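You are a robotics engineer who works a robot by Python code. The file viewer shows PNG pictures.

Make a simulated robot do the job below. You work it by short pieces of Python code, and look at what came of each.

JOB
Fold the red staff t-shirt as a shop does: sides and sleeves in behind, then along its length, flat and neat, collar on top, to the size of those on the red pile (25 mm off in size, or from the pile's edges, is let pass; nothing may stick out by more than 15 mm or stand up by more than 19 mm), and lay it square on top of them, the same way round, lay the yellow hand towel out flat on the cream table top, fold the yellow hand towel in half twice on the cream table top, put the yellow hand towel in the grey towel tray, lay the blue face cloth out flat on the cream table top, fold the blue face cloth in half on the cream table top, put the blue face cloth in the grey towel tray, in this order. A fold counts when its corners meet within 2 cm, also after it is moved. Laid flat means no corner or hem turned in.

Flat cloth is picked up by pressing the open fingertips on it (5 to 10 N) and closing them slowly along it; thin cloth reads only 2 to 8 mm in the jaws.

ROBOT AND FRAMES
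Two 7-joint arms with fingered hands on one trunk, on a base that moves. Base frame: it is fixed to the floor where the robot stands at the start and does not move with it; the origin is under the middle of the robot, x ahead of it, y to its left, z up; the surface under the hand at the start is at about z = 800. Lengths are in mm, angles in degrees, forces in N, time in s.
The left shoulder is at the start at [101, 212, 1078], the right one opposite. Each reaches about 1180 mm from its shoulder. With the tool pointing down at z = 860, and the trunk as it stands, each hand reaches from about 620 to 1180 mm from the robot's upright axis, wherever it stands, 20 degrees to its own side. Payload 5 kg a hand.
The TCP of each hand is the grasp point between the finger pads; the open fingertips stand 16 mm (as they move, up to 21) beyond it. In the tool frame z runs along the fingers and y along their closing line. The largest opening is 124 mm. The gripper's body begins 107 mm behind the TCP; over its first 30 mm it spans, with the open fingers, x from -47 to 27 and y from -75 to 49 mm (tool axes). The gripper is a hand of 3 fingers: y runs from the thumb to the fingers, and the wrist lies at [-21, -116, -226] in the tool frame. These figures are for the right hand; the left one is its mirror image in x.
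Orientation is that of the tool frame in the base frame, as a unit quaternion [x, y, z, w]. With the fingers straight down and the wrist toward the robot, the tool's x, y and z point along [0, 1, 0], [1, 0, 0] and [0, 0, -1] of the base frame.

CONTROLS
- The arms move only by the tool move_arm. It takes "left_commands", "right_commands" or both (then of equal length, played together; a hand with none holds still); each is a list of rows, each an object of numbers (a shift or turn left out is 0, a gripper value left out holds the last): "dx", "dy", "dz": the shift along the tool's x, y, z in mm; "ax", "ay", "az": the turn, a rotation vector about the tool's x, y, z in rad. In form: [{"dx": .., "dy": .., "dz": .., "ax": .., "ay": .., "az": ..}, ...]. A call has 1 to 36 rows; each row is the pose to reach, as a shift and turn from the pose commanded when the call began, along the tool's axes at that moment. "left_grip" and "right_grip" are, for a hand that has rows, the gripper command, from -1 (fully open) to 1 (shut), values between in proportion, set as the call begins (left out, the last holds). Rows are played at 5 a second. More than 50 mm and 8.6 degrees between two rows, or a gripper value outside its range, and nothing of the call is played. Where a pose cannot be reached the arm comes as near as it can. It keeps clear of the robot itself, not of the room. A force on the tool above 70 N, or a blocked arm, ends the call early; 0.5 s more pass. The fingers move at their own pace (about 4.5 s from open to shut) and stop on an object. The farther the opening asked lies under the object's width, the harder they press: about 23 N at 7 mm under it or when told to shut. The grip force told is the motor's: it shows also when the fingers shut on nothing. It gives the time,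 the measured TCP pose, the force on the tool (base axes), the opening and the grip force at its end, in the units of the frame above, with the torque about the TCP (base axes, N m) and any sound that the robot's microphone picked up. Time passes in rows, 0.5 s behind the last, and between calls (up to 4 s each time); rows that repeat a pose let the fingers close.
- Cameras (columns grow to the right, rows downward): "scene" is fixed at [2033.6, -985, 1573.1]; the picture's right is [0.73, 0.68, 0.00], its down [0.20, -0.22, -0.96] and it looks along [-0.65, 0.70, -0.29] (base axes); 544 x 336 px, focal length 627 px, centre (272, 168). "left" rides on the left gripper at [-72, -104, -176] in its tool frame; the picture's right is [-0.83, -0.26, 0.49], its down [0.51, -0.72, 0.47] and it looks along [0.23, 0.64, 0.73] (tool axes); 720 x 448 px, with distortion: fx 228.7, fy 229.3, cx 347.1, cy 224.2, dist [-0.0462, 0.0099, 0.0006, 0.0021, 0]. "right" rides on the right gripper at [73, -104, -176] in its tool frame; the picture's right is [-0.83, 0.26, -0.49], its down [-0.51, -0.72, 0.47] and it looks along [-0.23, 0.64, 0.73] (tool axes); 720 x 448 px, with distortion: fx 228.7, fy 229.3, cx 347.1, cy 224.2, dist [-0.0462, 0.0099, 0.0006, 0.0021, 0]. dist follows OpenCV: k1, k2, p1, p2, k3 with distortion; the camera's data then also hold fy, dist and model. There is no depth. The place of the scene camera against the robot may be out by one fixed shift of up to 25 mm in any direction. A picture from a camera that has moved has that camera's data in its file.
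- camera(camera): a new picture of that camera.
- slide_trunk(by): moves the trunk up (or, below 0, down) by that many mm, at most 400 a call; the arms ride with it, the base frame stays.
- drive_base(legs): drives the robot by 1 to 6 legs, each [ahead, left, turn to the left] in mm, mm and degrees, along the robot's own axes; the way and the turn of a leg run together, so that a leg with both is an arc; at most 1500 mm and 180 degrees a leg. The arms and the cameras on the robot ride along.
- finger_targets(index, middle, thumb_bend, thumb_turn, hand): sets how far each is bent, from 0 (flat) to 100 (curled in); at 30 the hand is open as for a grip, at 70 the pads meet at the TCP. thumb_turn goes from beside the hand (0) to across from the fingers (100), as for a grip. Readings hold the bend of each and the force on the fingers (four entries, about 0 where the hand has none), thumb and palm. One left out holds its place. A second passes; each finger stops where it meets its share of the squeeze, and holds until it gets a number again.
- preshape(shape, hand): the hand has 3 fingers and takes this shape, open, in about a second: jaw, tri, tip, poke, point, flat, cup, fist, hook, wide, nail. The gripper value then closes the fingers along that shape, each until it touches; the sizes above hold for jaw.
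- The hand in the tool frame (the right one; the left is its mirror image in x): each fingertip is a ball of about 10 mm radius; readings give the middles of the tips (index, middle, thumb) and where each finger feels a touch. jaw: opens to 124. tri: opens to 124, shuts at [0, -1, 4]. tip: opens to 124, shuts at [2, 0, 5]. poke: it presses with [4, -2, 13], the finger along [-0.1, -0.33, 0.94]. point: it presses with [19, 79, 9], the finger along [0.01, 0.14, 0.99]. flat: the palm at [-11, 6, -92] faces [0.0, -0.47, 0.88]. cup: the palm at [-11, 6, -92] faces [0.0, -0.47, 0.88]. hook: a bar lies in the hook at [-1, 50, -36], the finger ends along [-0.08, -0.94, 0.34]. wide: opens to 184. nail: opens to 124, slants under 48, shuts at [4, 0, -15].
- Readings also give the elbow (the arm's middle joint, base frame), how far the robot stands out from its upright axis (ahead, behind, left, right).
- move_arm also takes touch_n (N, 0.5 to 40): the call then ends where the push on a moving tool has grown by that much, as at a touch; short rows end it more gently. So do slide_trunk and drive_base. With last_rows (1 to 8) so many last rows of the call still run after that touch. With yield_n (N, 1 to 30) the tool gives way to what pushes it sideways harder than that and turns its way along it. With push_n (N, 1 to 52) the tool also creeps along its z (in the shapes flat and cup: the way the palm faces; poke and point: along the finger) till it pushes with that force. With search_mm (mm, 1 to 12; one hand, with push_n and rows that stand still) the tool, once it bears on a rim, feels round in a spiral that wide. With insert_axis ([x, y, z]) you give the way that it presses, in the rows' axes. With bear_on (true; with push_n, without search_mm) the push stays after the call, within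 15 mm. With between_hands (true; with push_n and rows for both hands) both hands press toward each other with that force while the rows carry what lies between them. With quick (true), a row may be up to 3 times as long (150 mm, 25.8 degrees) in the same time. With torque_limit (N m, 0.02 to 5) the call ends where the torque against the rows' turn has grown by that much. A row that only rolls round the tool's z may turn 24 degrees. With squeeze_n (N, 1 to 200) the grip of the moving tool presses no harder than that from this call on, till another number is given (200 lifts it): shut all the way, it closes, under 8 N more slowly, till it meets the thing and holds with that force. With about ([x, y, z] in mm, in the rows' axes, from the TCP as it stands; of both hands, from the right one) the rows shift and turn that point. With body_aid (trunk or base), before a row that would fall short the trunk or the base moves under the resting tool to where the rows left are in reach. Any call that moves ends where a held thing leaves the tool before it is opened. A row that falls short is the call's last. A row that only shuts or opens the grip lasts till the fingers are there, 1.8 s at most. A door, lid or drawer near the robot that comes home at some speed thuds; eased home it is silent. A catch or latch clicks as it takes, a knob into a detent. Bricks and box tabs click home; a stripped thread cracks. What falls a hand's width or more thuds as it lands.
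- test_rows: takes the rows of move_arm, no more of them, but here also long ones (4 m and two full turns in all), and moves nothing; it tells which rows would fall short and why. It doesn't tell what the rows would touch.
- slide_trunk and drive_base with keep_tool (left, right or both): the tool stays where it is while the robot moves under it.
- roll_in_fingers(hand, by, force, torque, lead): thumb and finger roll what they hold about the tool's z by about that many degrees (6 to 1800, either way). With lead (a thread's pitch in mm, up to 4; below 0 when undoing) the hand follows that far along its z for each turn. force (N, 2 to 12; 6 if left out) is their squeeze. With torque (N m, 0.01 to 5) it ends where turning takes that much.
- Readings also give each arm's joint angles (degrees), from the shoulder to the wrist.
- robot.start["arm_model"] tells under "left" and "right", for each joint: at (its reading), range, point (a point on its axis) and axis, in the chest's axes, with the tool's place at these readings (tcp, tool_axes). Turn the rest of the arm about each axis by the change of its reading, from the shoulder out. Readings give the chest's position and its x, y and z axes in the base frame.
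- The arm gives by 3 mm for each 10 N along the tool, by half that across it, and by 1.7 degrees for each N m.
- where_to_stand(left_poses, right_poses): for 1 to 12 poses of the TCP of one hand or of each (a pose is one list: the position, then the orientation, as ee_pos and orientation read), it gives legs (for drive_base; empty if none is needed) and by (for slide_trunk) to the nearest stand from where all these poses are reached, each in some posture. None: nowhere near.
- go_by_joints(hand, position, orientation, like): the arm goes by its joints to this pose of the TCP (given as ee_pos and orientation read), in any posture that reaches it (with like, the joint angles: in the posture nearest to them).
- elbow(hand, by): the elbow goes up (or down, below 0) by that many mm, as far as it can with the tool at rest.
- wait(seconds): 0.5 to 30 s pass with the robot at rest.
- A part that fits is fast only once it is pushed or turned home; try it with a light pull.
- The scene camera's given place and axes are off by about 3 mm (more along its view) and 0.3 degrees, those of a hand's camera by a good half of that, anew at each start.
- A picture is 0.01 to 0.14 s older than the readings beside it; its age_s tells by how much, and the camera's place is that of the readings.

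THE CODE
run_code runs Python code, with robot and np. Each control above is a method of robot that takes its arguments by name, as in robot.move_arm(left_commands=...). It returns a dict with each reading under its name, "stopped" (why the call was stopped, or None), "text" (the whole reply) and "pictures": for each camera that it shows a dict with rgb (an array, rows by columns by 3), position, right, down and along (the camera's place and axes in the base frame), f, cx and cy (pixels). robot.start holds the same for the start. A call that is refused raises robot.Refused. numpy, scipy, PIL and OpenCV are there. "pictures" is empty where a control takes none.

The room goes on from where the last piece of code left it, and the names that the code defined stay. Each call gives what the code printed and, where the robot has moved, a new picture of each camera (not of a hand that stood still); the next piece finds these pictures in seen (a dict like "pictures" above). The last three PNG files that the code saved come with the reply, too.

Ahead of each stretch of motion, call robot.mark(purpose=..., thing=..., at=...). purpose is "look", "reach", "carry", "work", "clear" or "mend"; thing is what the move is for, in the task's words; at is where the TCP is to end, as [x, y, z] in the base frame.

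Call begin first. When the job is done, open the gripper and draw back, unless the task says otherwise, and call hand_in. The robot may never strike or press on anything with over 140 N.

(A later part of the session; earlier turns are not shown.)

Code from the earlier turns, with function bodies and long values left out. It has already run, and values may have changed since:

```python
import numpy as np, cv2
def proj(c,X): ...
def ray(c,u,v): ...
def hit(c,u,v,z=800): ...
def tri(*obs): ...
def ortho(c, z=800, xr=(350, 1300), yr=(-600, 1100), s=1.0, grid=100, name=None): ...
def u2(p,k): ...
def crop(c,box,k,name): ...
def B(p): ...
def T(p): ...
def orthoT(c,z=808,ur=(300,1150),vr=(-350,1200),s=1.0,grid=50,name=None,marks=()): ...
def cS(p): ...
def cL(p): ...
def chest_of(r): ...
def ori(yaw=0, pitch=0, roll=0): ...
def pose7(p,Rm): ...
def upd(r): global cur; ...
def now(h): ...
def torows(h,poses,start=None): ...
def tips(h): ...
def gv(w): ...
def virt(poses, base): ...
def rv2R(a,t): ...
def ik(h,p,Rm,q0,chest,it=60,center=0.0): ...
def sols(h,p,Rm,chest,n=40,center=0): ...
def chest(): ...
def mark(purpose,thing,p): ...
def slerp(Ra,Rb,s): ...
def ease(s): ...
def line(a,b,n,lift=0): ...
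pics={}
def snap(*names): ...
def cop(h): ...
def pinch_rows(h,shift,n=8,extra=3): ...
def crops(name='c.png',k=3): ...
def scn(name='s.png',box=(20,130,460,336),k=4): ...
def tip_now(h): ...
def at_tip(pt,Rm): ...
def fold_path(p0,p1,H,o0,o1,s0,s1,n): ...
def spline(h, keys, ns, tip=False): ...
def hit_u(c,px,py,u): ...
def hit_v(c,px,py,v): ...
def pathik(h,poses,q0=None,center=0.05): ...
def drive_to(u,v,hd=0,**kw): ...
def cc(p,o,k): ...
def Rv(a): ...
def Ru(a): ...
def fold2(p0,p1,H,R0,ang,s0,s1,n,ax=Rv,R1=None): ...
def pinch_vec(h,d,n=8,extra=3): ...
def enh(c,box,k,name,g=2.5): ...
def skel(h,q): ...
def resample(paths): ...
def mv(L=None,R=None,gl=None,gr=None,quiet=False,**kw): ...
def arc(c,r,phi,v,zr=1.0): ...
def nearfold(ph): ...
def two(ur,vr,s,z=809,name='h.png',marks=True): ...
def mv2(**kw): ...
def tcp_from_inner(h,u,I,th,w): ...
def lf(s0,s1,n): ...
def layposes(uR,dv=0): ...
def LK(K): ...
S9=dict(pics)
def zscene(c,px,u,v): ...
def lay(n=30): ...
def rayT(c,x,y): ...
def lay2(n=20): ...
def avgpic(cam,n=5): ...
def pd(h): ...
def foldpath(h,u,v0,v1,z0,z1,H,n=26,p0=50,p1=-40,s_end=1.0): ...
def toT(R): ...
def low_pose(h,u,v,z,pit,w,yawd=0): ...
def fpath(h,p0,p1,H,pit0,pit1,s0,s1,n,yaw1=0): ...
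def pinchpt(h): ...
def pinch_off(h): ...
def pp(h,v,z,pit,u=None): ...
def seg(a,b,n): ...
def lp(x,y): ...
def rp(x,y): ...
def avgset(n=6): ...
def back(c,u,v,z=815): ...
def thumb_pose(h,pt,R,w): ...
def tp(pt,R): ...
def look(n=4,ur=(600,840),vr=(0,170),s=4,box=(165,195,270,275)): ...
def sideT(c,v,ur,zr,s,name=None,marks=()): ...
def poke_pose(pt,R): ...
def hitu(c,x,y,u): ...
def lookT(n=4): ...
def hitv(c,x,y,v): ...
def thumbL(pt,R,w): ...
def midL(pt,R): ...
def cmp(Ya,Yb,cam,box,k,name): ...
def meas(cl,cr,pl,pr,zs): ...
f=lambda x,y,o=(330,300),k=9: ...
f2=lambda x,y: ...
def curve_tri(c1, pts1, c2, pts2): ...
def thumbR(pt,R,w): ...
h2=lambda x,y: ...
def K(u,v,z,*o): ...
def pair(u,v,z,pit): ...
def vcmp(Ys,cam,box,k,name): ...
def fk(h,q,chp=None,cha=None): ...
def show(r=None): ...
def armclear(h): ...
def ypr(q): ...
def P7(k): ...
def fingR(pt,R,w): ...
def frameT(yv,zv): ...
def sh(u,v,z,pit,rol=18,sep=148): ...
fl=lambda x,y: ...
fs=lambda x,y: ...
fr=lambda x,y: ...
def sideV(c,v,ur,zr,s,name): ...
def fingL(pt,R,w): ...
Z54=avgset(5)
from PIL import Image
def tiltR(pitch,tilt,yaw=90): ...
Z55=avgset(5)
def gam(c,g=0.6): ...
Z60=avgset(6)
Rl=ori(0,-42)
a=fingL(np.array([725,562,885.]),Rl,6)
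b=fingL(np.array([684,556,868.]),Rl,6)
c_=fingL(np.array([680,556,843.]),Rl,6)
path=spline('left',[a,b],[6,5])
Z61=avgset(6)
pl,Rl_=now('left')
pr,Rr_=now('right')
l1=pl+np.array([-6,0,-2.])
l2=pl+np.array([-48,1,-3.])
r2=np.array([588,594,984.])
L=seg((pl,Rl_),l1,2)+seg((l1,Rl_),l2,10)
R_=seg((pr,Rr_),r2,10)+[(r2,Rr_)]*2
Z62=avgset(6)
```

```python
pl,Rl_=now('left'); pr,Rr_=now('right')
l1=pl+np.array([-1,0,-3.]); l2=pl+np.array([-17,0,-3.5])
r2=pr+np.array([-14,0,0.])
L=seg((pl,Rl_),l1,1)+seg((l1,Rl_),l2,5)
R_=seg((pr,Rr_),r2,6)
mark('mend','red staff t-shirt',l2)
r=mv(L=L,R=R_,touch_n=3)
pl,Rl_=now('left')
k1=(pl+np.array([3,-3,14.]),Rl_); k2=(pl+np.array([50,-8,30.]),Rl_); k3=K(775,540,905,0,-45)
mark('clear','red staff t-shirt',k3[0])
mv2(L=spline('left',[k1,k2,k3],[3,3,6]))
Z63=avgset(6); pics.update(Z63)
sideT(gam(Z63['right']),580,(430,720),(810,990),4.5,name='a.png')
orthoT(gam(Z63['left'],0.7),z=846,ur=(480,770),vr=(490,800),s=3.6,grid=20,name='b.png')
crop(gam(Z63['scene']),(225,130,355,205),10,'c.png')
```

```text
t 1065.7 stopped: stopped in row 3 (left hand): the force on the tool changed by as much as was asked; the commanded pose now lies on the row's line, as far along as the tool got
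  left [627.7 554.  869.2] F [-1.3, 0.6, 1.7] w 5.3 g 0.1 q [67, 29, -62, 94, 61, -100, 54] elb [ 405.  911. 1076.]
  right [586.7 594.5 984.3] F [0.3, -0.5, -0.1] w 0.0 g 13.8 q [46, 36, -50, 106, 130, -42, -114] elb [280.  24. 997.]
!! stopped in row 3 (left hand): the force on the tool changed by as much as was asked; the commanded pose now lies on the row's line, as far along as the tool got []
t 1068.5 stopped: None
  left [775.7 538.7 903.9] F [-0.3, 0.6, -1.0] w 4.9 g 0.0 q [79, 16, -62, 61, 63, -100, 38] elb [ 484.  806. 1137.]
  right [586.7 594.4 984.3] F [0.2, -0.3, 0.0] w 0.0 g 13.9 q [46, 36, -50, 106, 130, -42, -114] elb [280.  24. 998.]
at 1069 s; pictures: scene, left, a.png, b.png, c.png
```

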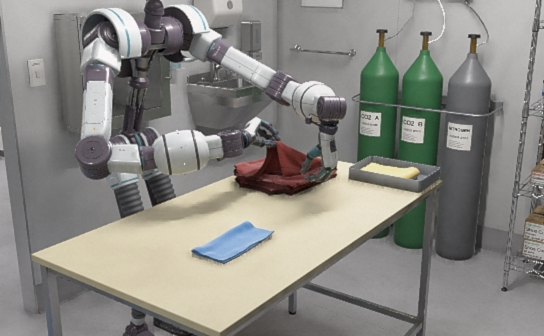

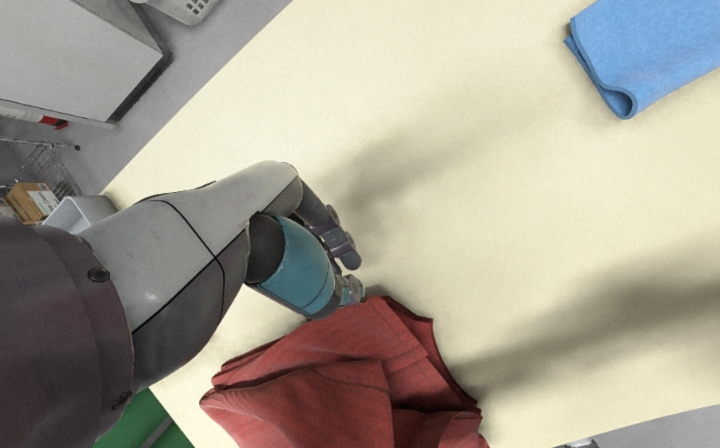

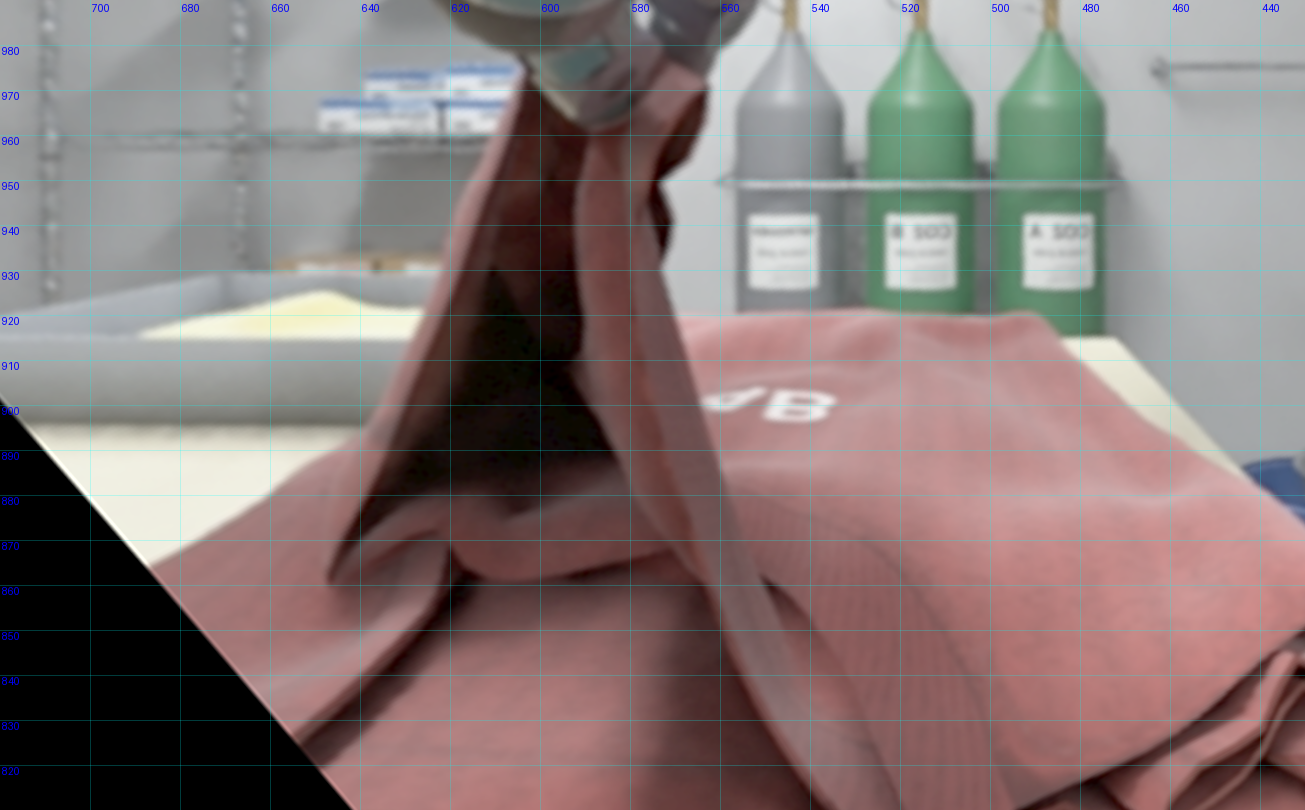

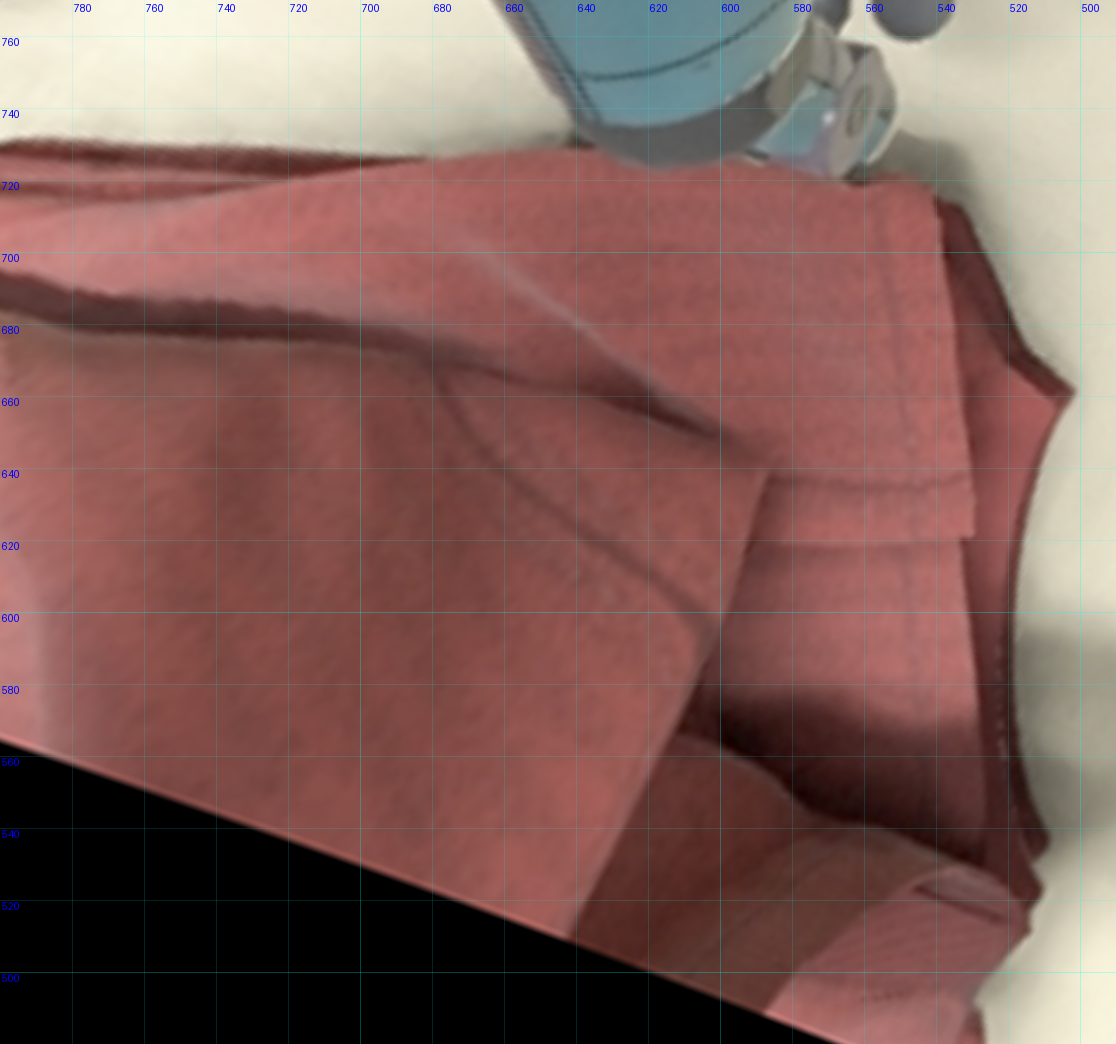

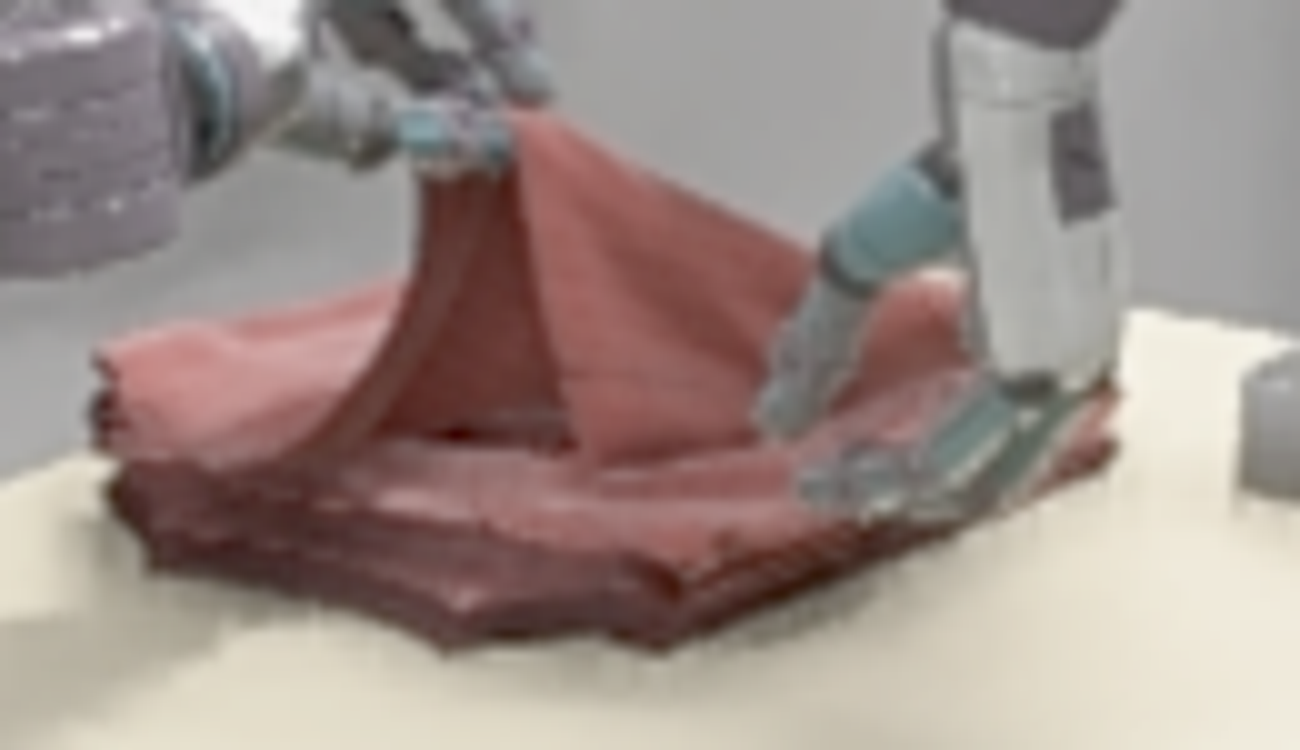

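```python
g3=(np.array([625,586,972.]),tiltR(55,32)); g4=(np.array([660,574,940.]),tiltR(56,32))
path=spline('right',[g3,g4],[6,7])
print(robot.test_rows(right_commands=torows('right',path))['text'][:30])
mark('mend','red staff t-shirt',g4[0])
mv2(R=path)
print(armclear('right'), pd('right'))
Z64=avgset(6); pics.update(Z64)
sideT(gam(Z64['right'],0.5),590,(410,760),(810,970),4,name='a.png')
orthoT(gam(Z64['left'],0.7),z=850,ur=(480,770),vr=(490,880),s=3.4,grid=20,name='b.png')
crop(gam(Z64['scene']),(225,130,355,205),10,'c.png')
```

```text
every row is in reach
right fi
t 1071.6 stopped: None
  left [775.6 539.1 903.7] F [-0.1, 0.3, -0.8] w 4.9 g 0.0 q [79, 16, -62, 61, 62, -100, 38] elb [ 484.  807. 1137.]
  right [659.4 573.8 939.2] F [0.3, -0.2, 0.0] w 0.0 g 13.5 q [47, 30, -47, 90, 134, -53, -121] elb [302.  63. 986.]
[([303.0, 63.0], 926), ([428.0, 154.0], 911), ([500.0, 206.0], 909), ([561.0, 250.0], 914), ([662.0, 322.0], 921)] [20.  22.6]
at 1072 s; pictures: scene, right, a.png, b.png, c.png
```

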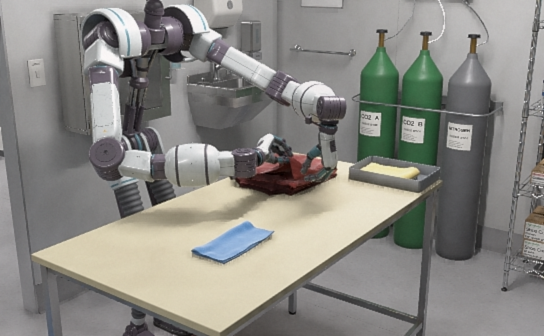

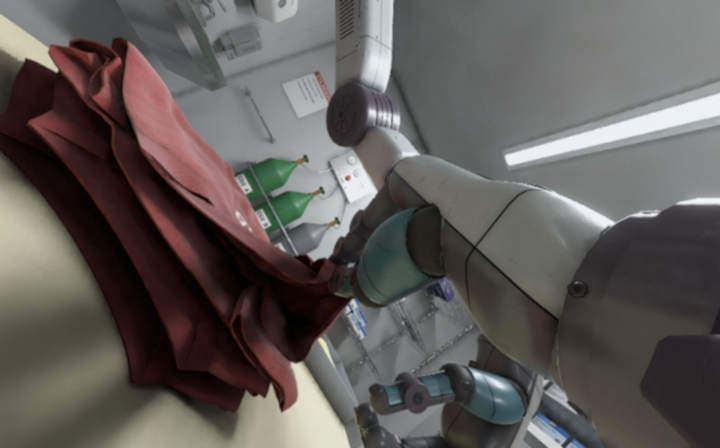

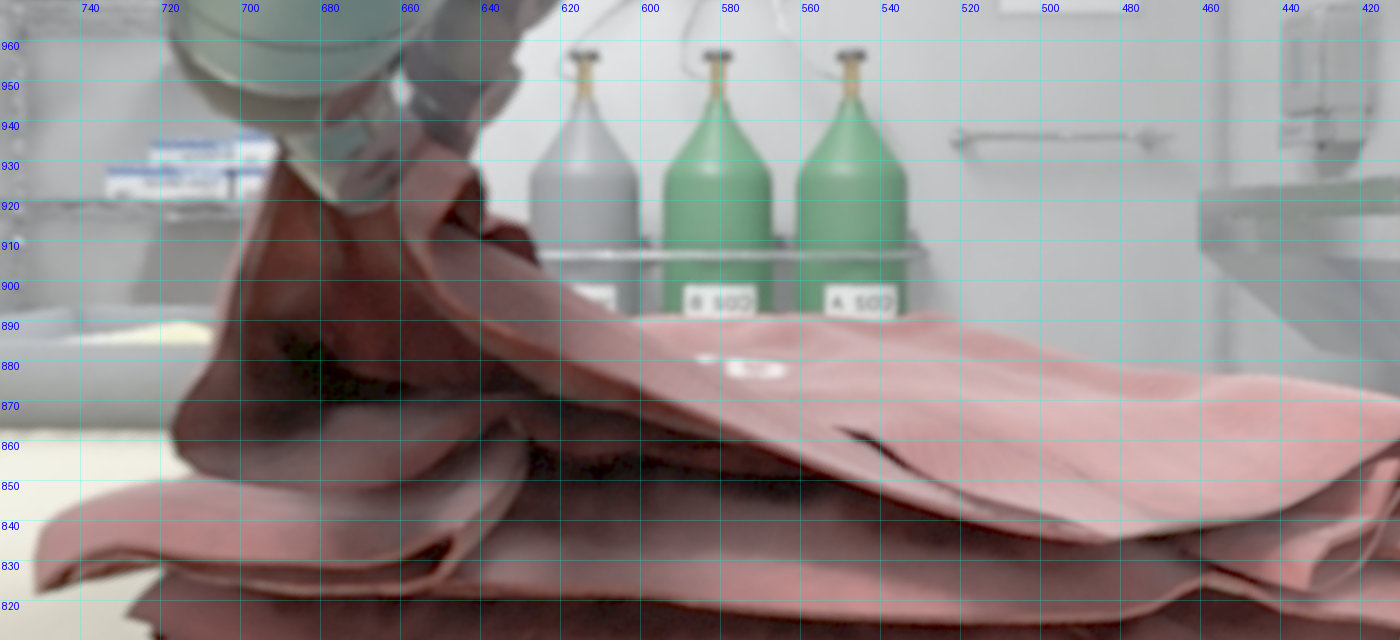

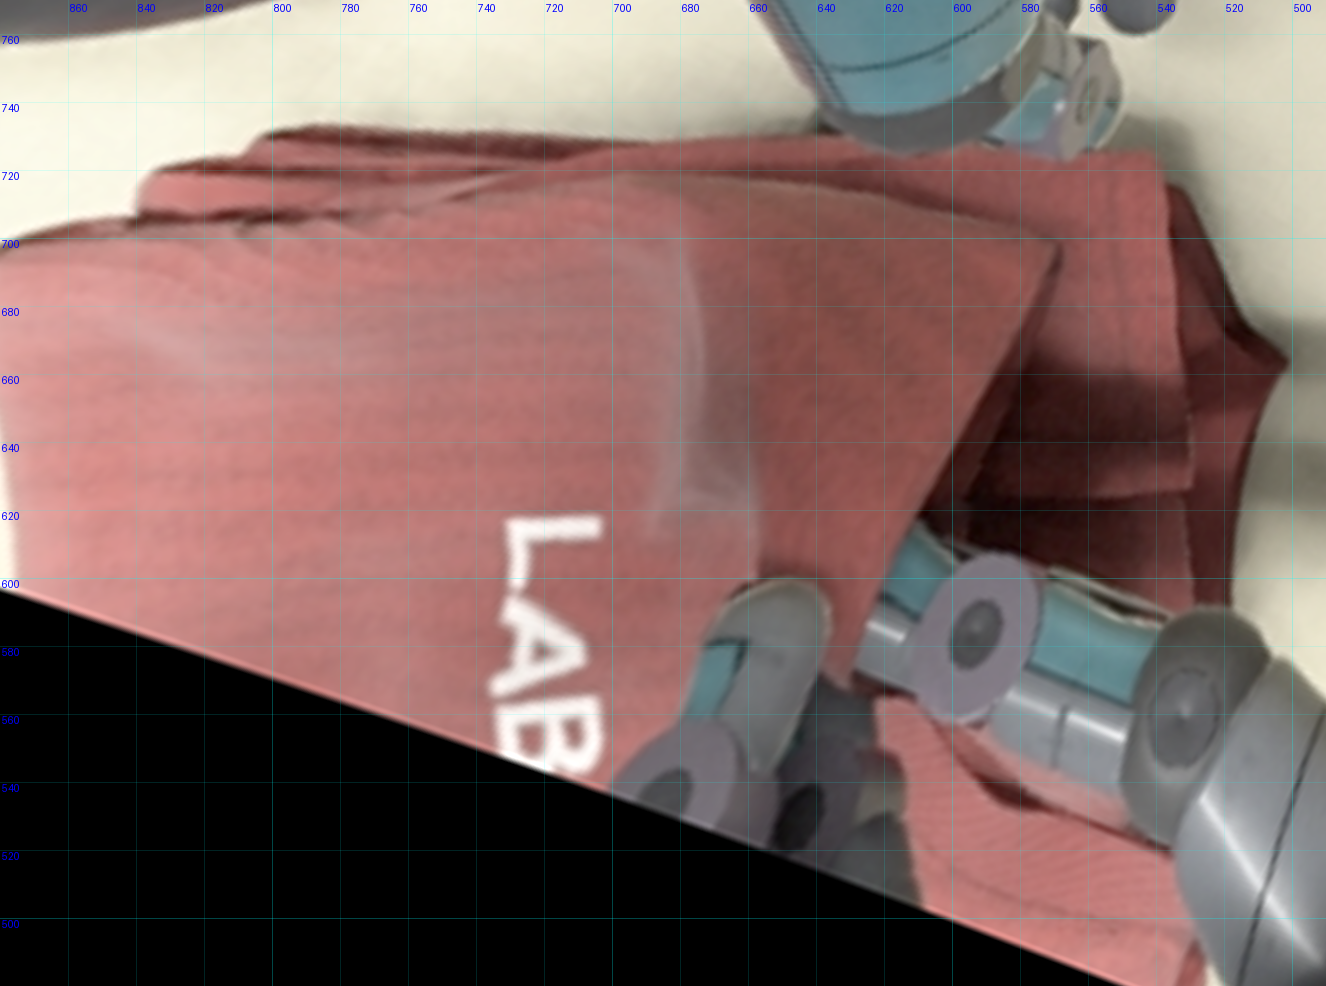

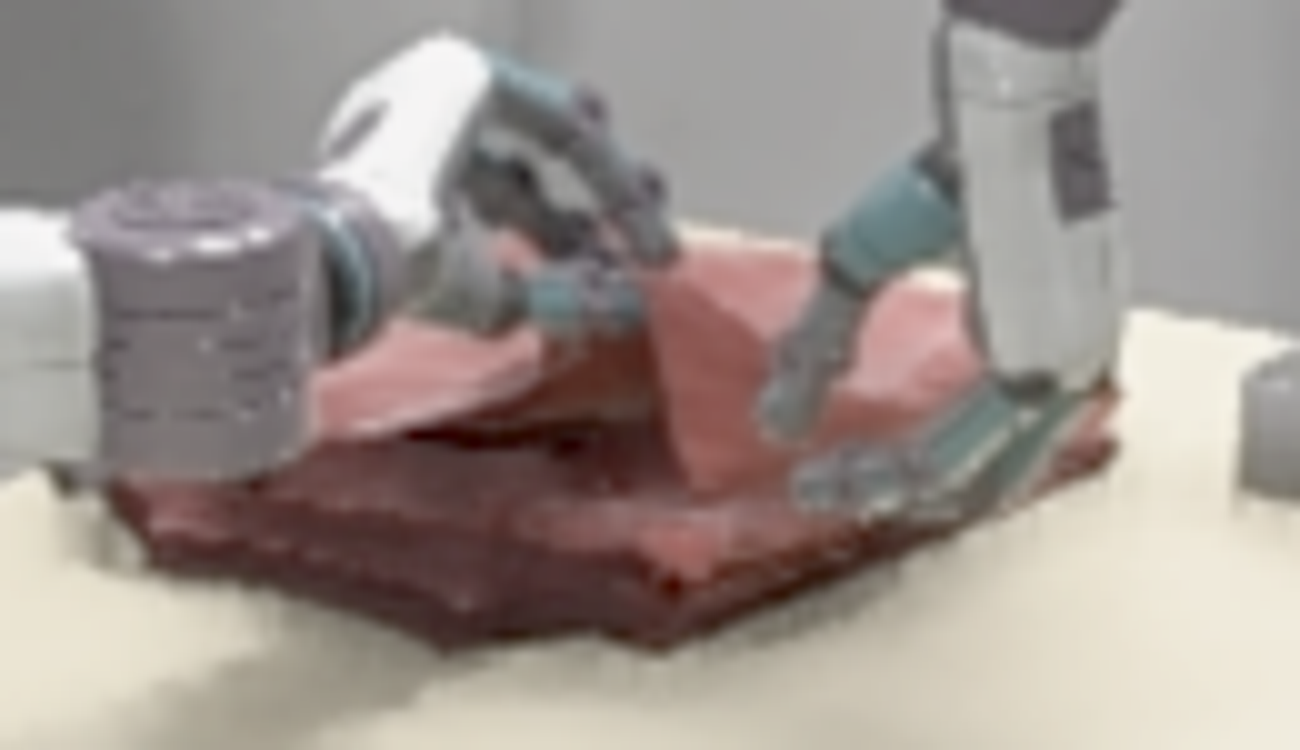

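```python
names=[k for k,v in globals().items() if isinstance(v,dict) and 'scene' in v and isinstance(v.get('scene'),dict) and not k.startswith(('Y','Z'))]
print(names)
c=robot.start['pictures']['scene']
orthoT(c,z=806,ur=(350,1100),vr=(-320,600),s=1.2,grid=50,name='a.png')
g=dict(Z60['right']); g['rgb']=(np.clip(Z60['right']['rgb']/110.,0,1)**0.8*255).astype(np.uint8)
crop(g,(150,240,300,400),7,'b.png')
```

```text
['seen', 'P0', 'S', 'pics', 'S1', 'S2', 'S3', 'S4', 'S5', 'S6', 'S7', 'S8', 'S9', 'o_', 'st0']
at 1072 s; pictures: a.png, b.png
```

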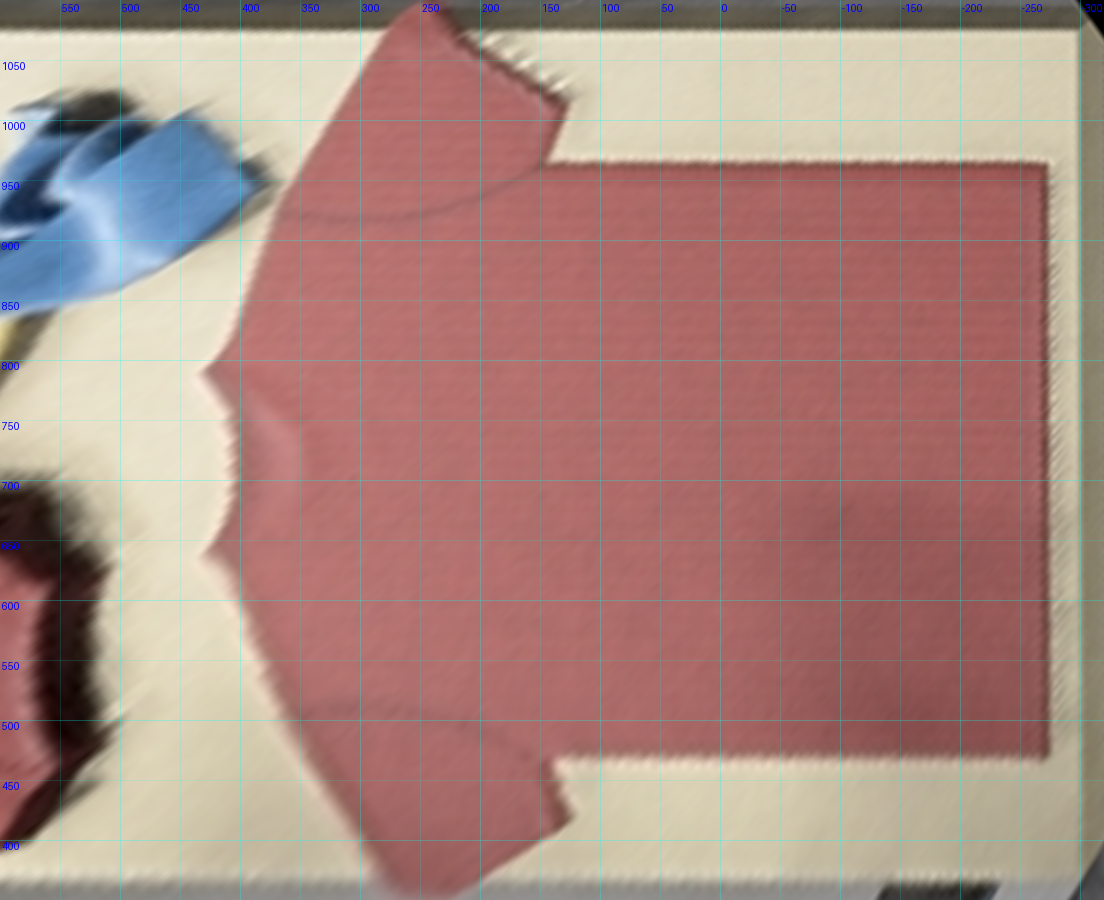

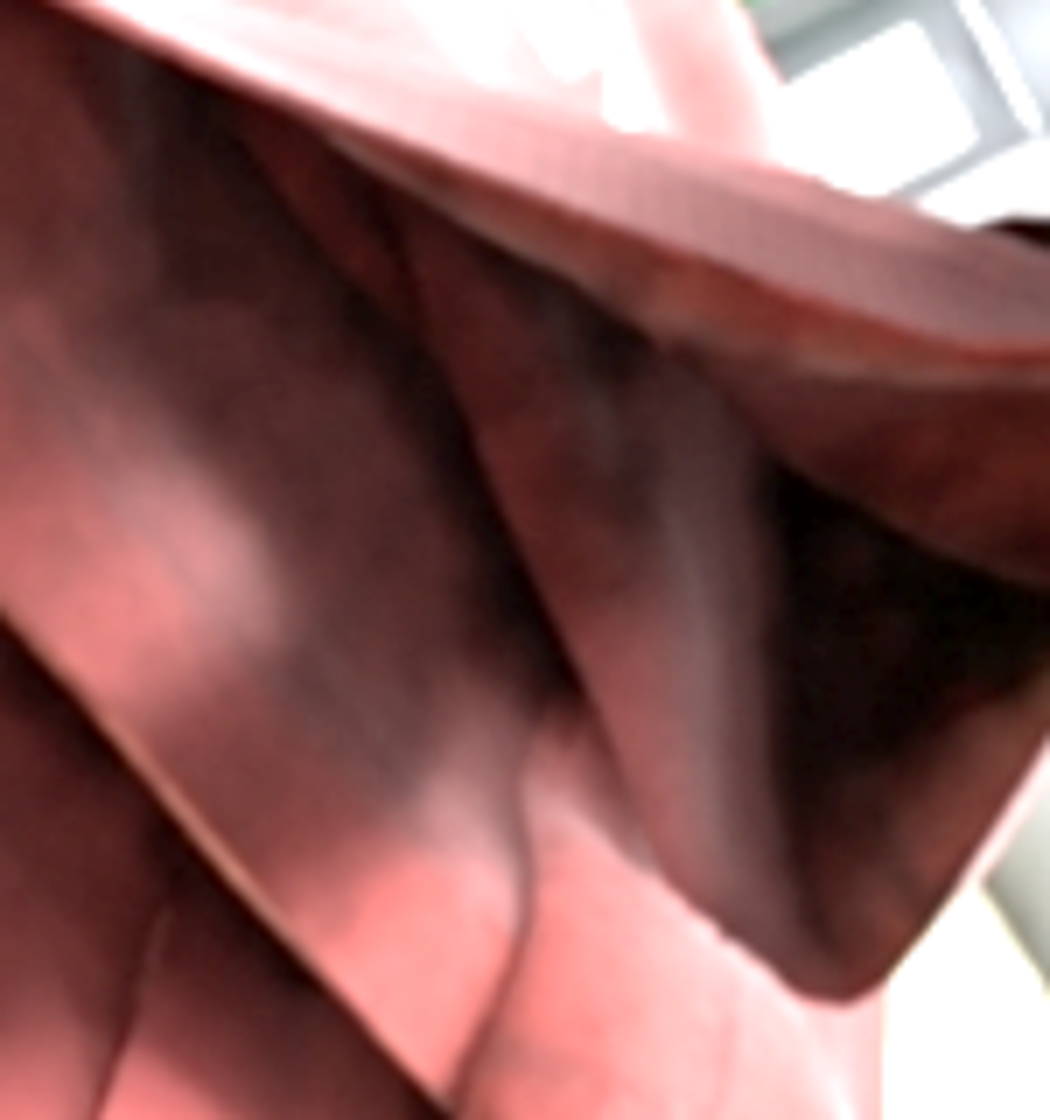

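```python
from PIL import ImageDraw
def panel(sets,cam,boxes,k,name,g=0.6):
    ims=[]
    for s,b in zip(sets,boxes):
        I=Image.fromarray(gam(s[cam],g)['rgb']).crop(b); I=I.resize((I.width*k,I.height*k),Image.BICUBIC)
        d=ImageDraw.Draw(I)
        for x in range((b[0]//10+1)*10,b[2],10): d.line([((x-b[0]+.5)*k,0),((x-b[0]+.5)*k,6)],fill=(0,0,255)); d.text(((x-b[0])*k-6,8),str(x),fill=(0,0,255))
        for y in range((b[1]//10+1)*10,b[3],10): d.line([(0,(y-b[1]+.5)*k),(6,(y-b[1]+.5)*k)],fill=(0,0,255)); d.text((8,(y-b[1])*k-2),str(y),fill=(0,0,255))
        ims.append(I)
    W=sum(i.width for i in ims); H=max(i.height for i in ims); O=Image.new('RGB',(W,H)); x=0
    for i in ims: O.paste(i,(x,0)); x+=i.width
    O.save(name)
panel([Z55,Z64],'right',[(100,65,190,185),(0,25,150,145)],6,'a.png')
panel([Z62,Z60],'right',[(0,135,120,265),(0,60,120,190)],6,'b.png')
for s in (Z54,Z55,Z60,Z62,Z64): print(np.round(T(s['right']['position'])))
```

```text
[694. 257. 992.]
[593. 311. 907.]
[567. 380. 943.]
[519. 390. 960.]
[592. 369. 912.]
at 1072 s; pictures: a.png, b.png
```

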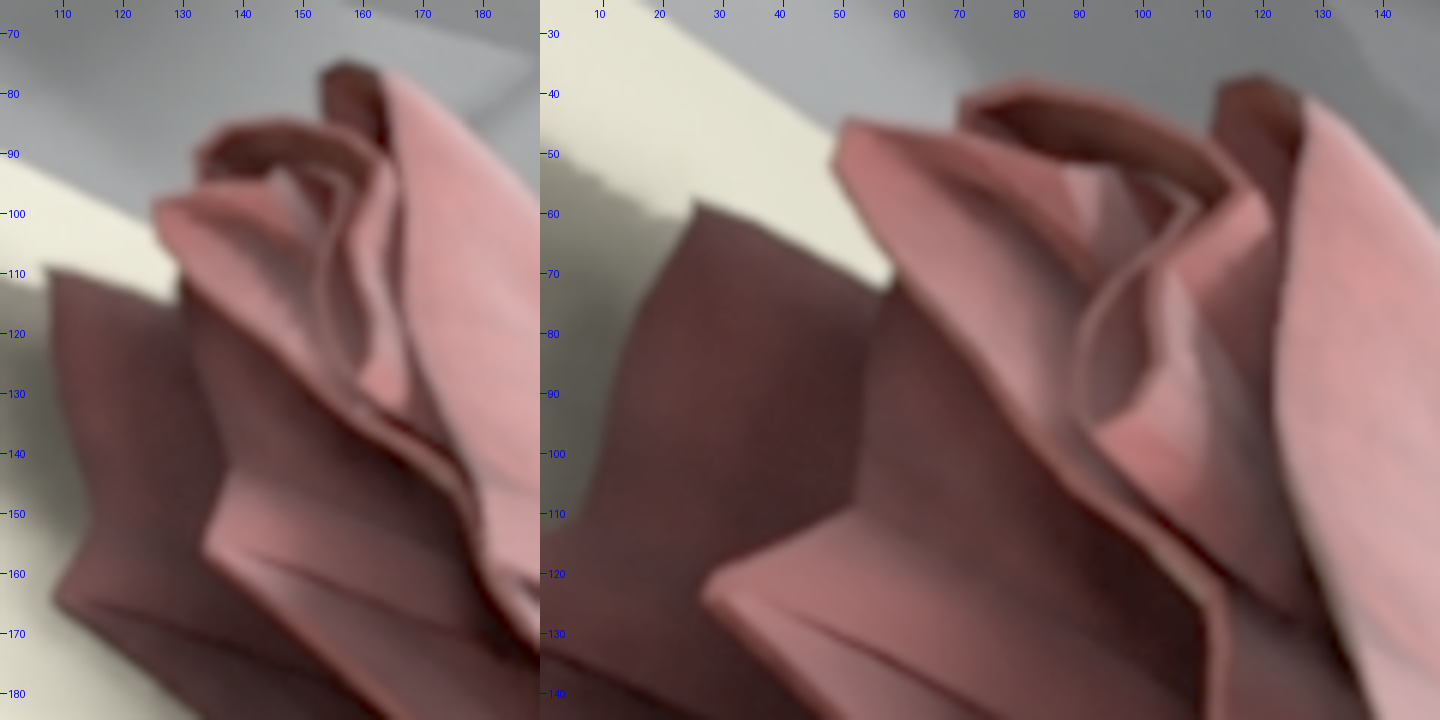

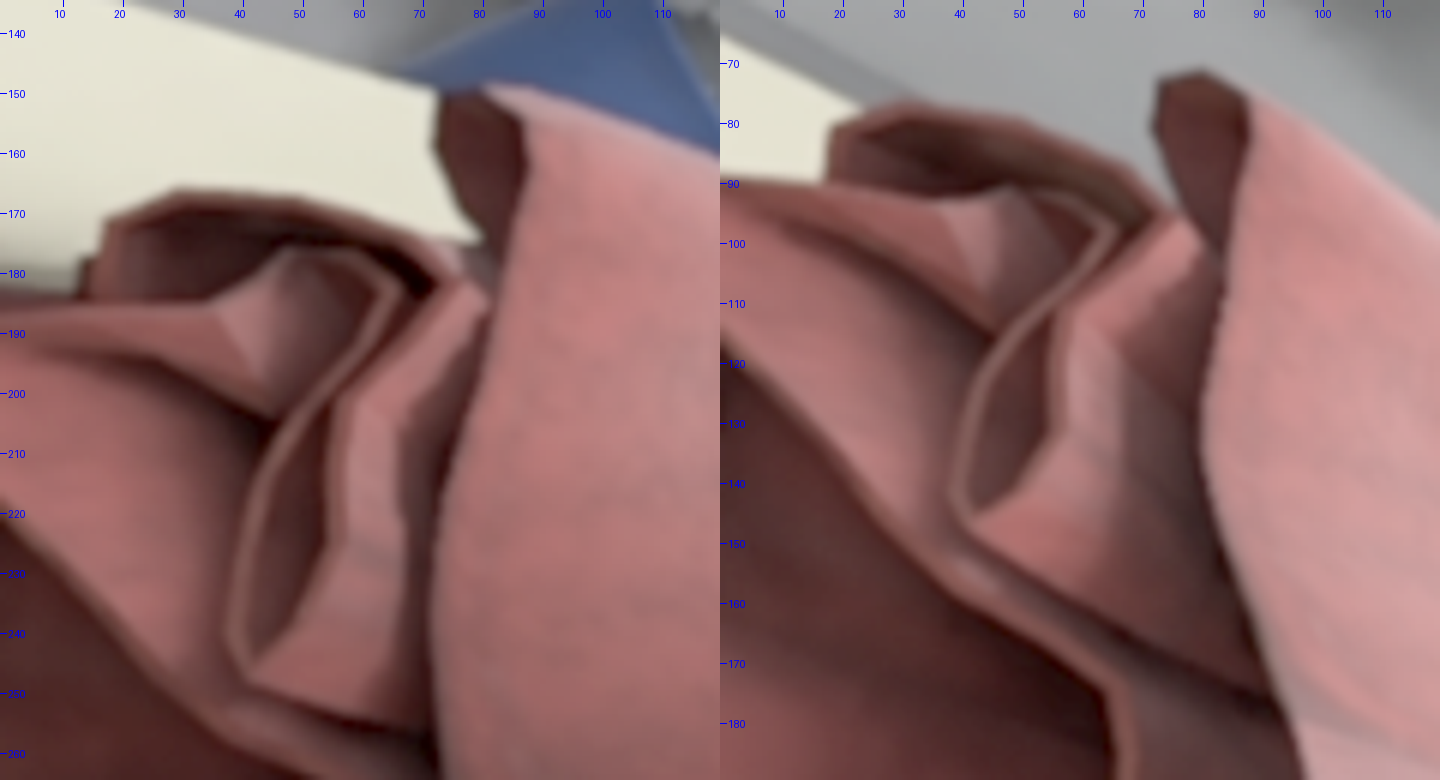

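```python
r55,r64,r62,r60=Z55['right'],Z64['right'],Z62['right'],Z60['right']
def t3(nm,*obs):
    X,res=tri(*obs); print(nm,np.round(T(X)),np.round(res,1))
t3('top near shoulder a',(r55,153,77),(r64,112.5,39),(r62,72.5,150),(r60,72.5,73))
t3('top near shoulder b',(r55,163,77),(r64,127,41),(r62,87,154),(r60,88,75))
t3('hem seam corner',(r55,159,129),(r64,92,97),(r62,41,248),(r60,41,147))
t3('hem loop top',(r55,164,91),(r64,118,56),(r62,77,181),(r60,76,95))
t3('hem outer low',(r55,132,89),(r64,69.5,41),(r62,17,171),(r60,18,81))
t3('hem outer mid',(r55,147,84),(r64,97,42),(r62,50,168),(r60,50,79))
t3('hem inner corner',(r55,125,98),(r64,50.5,44))
t3('hem ruck',(r55,176,145),(r64,112,124),(r60,67,174))
t3('pile lower near shoulder',(r55,107,109),(r64,25,58))
t3('pile upper collar pt',(r55,133,156),(r64,26.5,124))
panel([Z55,Z64],'right',[(215,270,345,345),(115,330,310,425)],5,'a.png')
```

```text
top near shoulder a [427. 555. 866.] [0.7 0.5 0.5 0.3]
top near shoulder b [434. 551. 874.] [0.4 0.4 0.6 0.4]
hem seam corner [478. 528. 848.] [0.4 0.1 0.  0.4]
hem loop top [450. 541. 868.] [0.8 0.8 0.2 0.3]
hem outer low [436. 540. 849.] [0.8 0.6 0.3 0.5]
hem outer mid [439. 540. 861.] [0.5 0.7 0.1 0.4]
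hem inner corner [445. 530. 843.] [0. 0.]
hem ruck [493. 532. 848.] [0.9 0.2 0.8]
pile lower near shoulder [428. 552. 818.] [0.4 0.4]
pile upper collar pt [490. 515. 822.] [0.6 0.6]
at 1072 s; pictures: a.png
```

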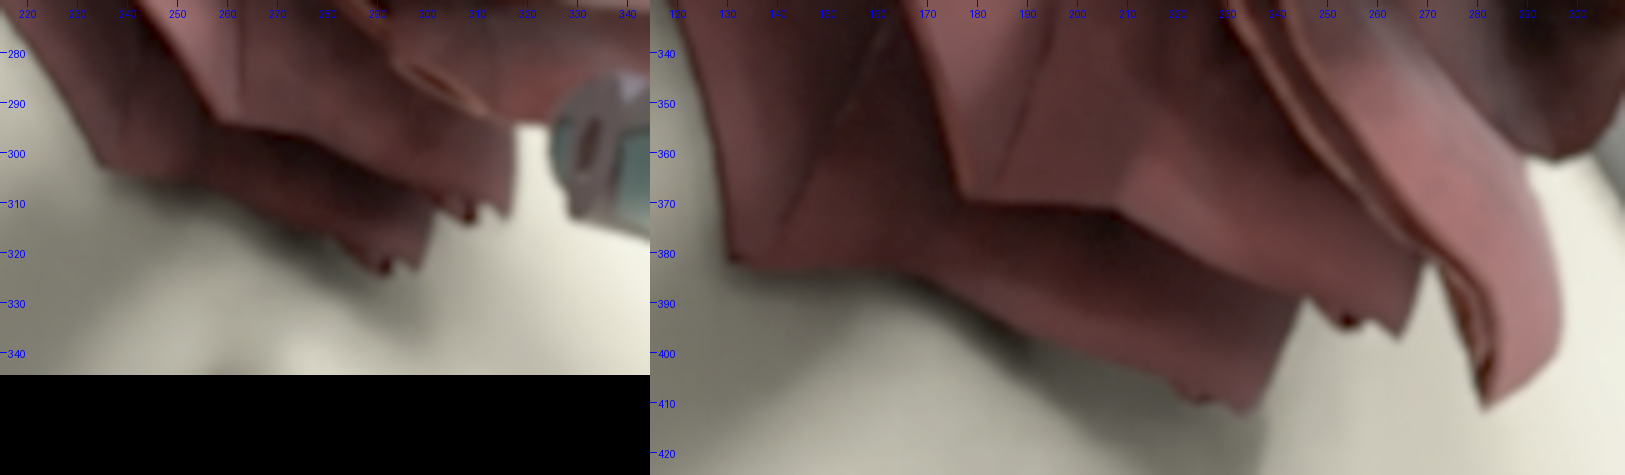

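```python
t3('pile upper far shoulder',(r55,316,313),(r64,264.5,397))
t3('pile lower far shoulder',(r55,298,323),(r64,233,412))
t3('pile upper far collar',(r55,258,293.5),(r64,177,369))
t3('pile lower far collar',(r55,234,302),(r64,130,382))
l64=Z64['left']
xy=back(l64,725,542,850); print(xy)
t3('hem far corner',(r64,281.5,411),(l64,xy[0],xy[1]))
xy=back(l64,698,569,850); t3('top bend',(r64,296,362),(l64,xy[0],xy[1]))
xy=back(l64,663,502,850); t3('pile lower far collar L+R',(r64,130,382),(l64,xy[0],xy[1]))
```

```text
pile upper far shoulder [698. 541. 838.] [0.1 0.1]
pile lower far shoulder [691. 533. 819.] [0.4 0.4]
pile upper far collar [635. 507. 823.] [0.4 0.4]
pile lower far collar [627. 501. 807.] [0.4 0.4]
[374.7819074  291.49043542]
hem far corner [720. 546. 839.] [1. 1.]
top bend [703. 565. 862.] [1.2 1.2]
pile lower far collar L+R [630. 509. 800.] [0.7 0.7]
at 1072 s; pictures: none, as the robot has not moved
```

```python
Rl=ori(0,-48)
a=fingL(np.array([745,626,884.]),Rl,34); b=fingL(np.array([684,626,880.]),Rl,34)
path=spline('left',[a],[7])+seg(a,b[0],8)
print(robot.test_rows(left_commands=torows('left',path))['text'][:200])
mark('mend','red staff t-shirt',b[0])
r=mv(L=path,gl=gv(34))
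print(np.round(tips('left')).tolist(), armclear('left'))
Z65=avgset(6); pics.update(Z65)
sideT(gam(Z65['right'],0.5),610,(540,790),(810,990),5,name='a.png')
orthoT(gam(Z65['left'],0.7),z=880,ur=(540,790),vr=(490,800),s=3.6,grid=20,name='b.png')
crop(gam(Z65['scene']),(225,130,355,205),10,'c.png')
```

```text
every row is in reach
left fingertips at the last pose, as now bent (base frame): [[592.0, 693.0, 891.0], [588.0, 718.0, 892.0], [574.0, 700.0, 912.0]]
t 1075.2 stopped: None
  left [669.7 622.8 904.1] F [0.0, 0.7, -0.8] w 31.7 g 0.0 q [73, 32, -63, 84, 70, -103, 46] elb [ 424.  931. 1120.]
  right [659.4 573.7 939.5] F [0.2, -0.5, 0.1] w 0.0 g 14.2 q [47, 30, -47, 90, 134, -53, -121] elb [302.  63. 986.]
[[683.0, 613.0, 881.0], [684.0, 639.0, 882.0], [649.0, 623.0, 922.0]] [([423.0, 930.0], 1060), ([541.0, 830.0], 1055), ([609.0, 772.0], 1059), ([666.0, 724.0], 1070), ([760.0, 643.0], 1085)]
at 1076 s; pictures: scene, left, a.png, b.png, c.png
```

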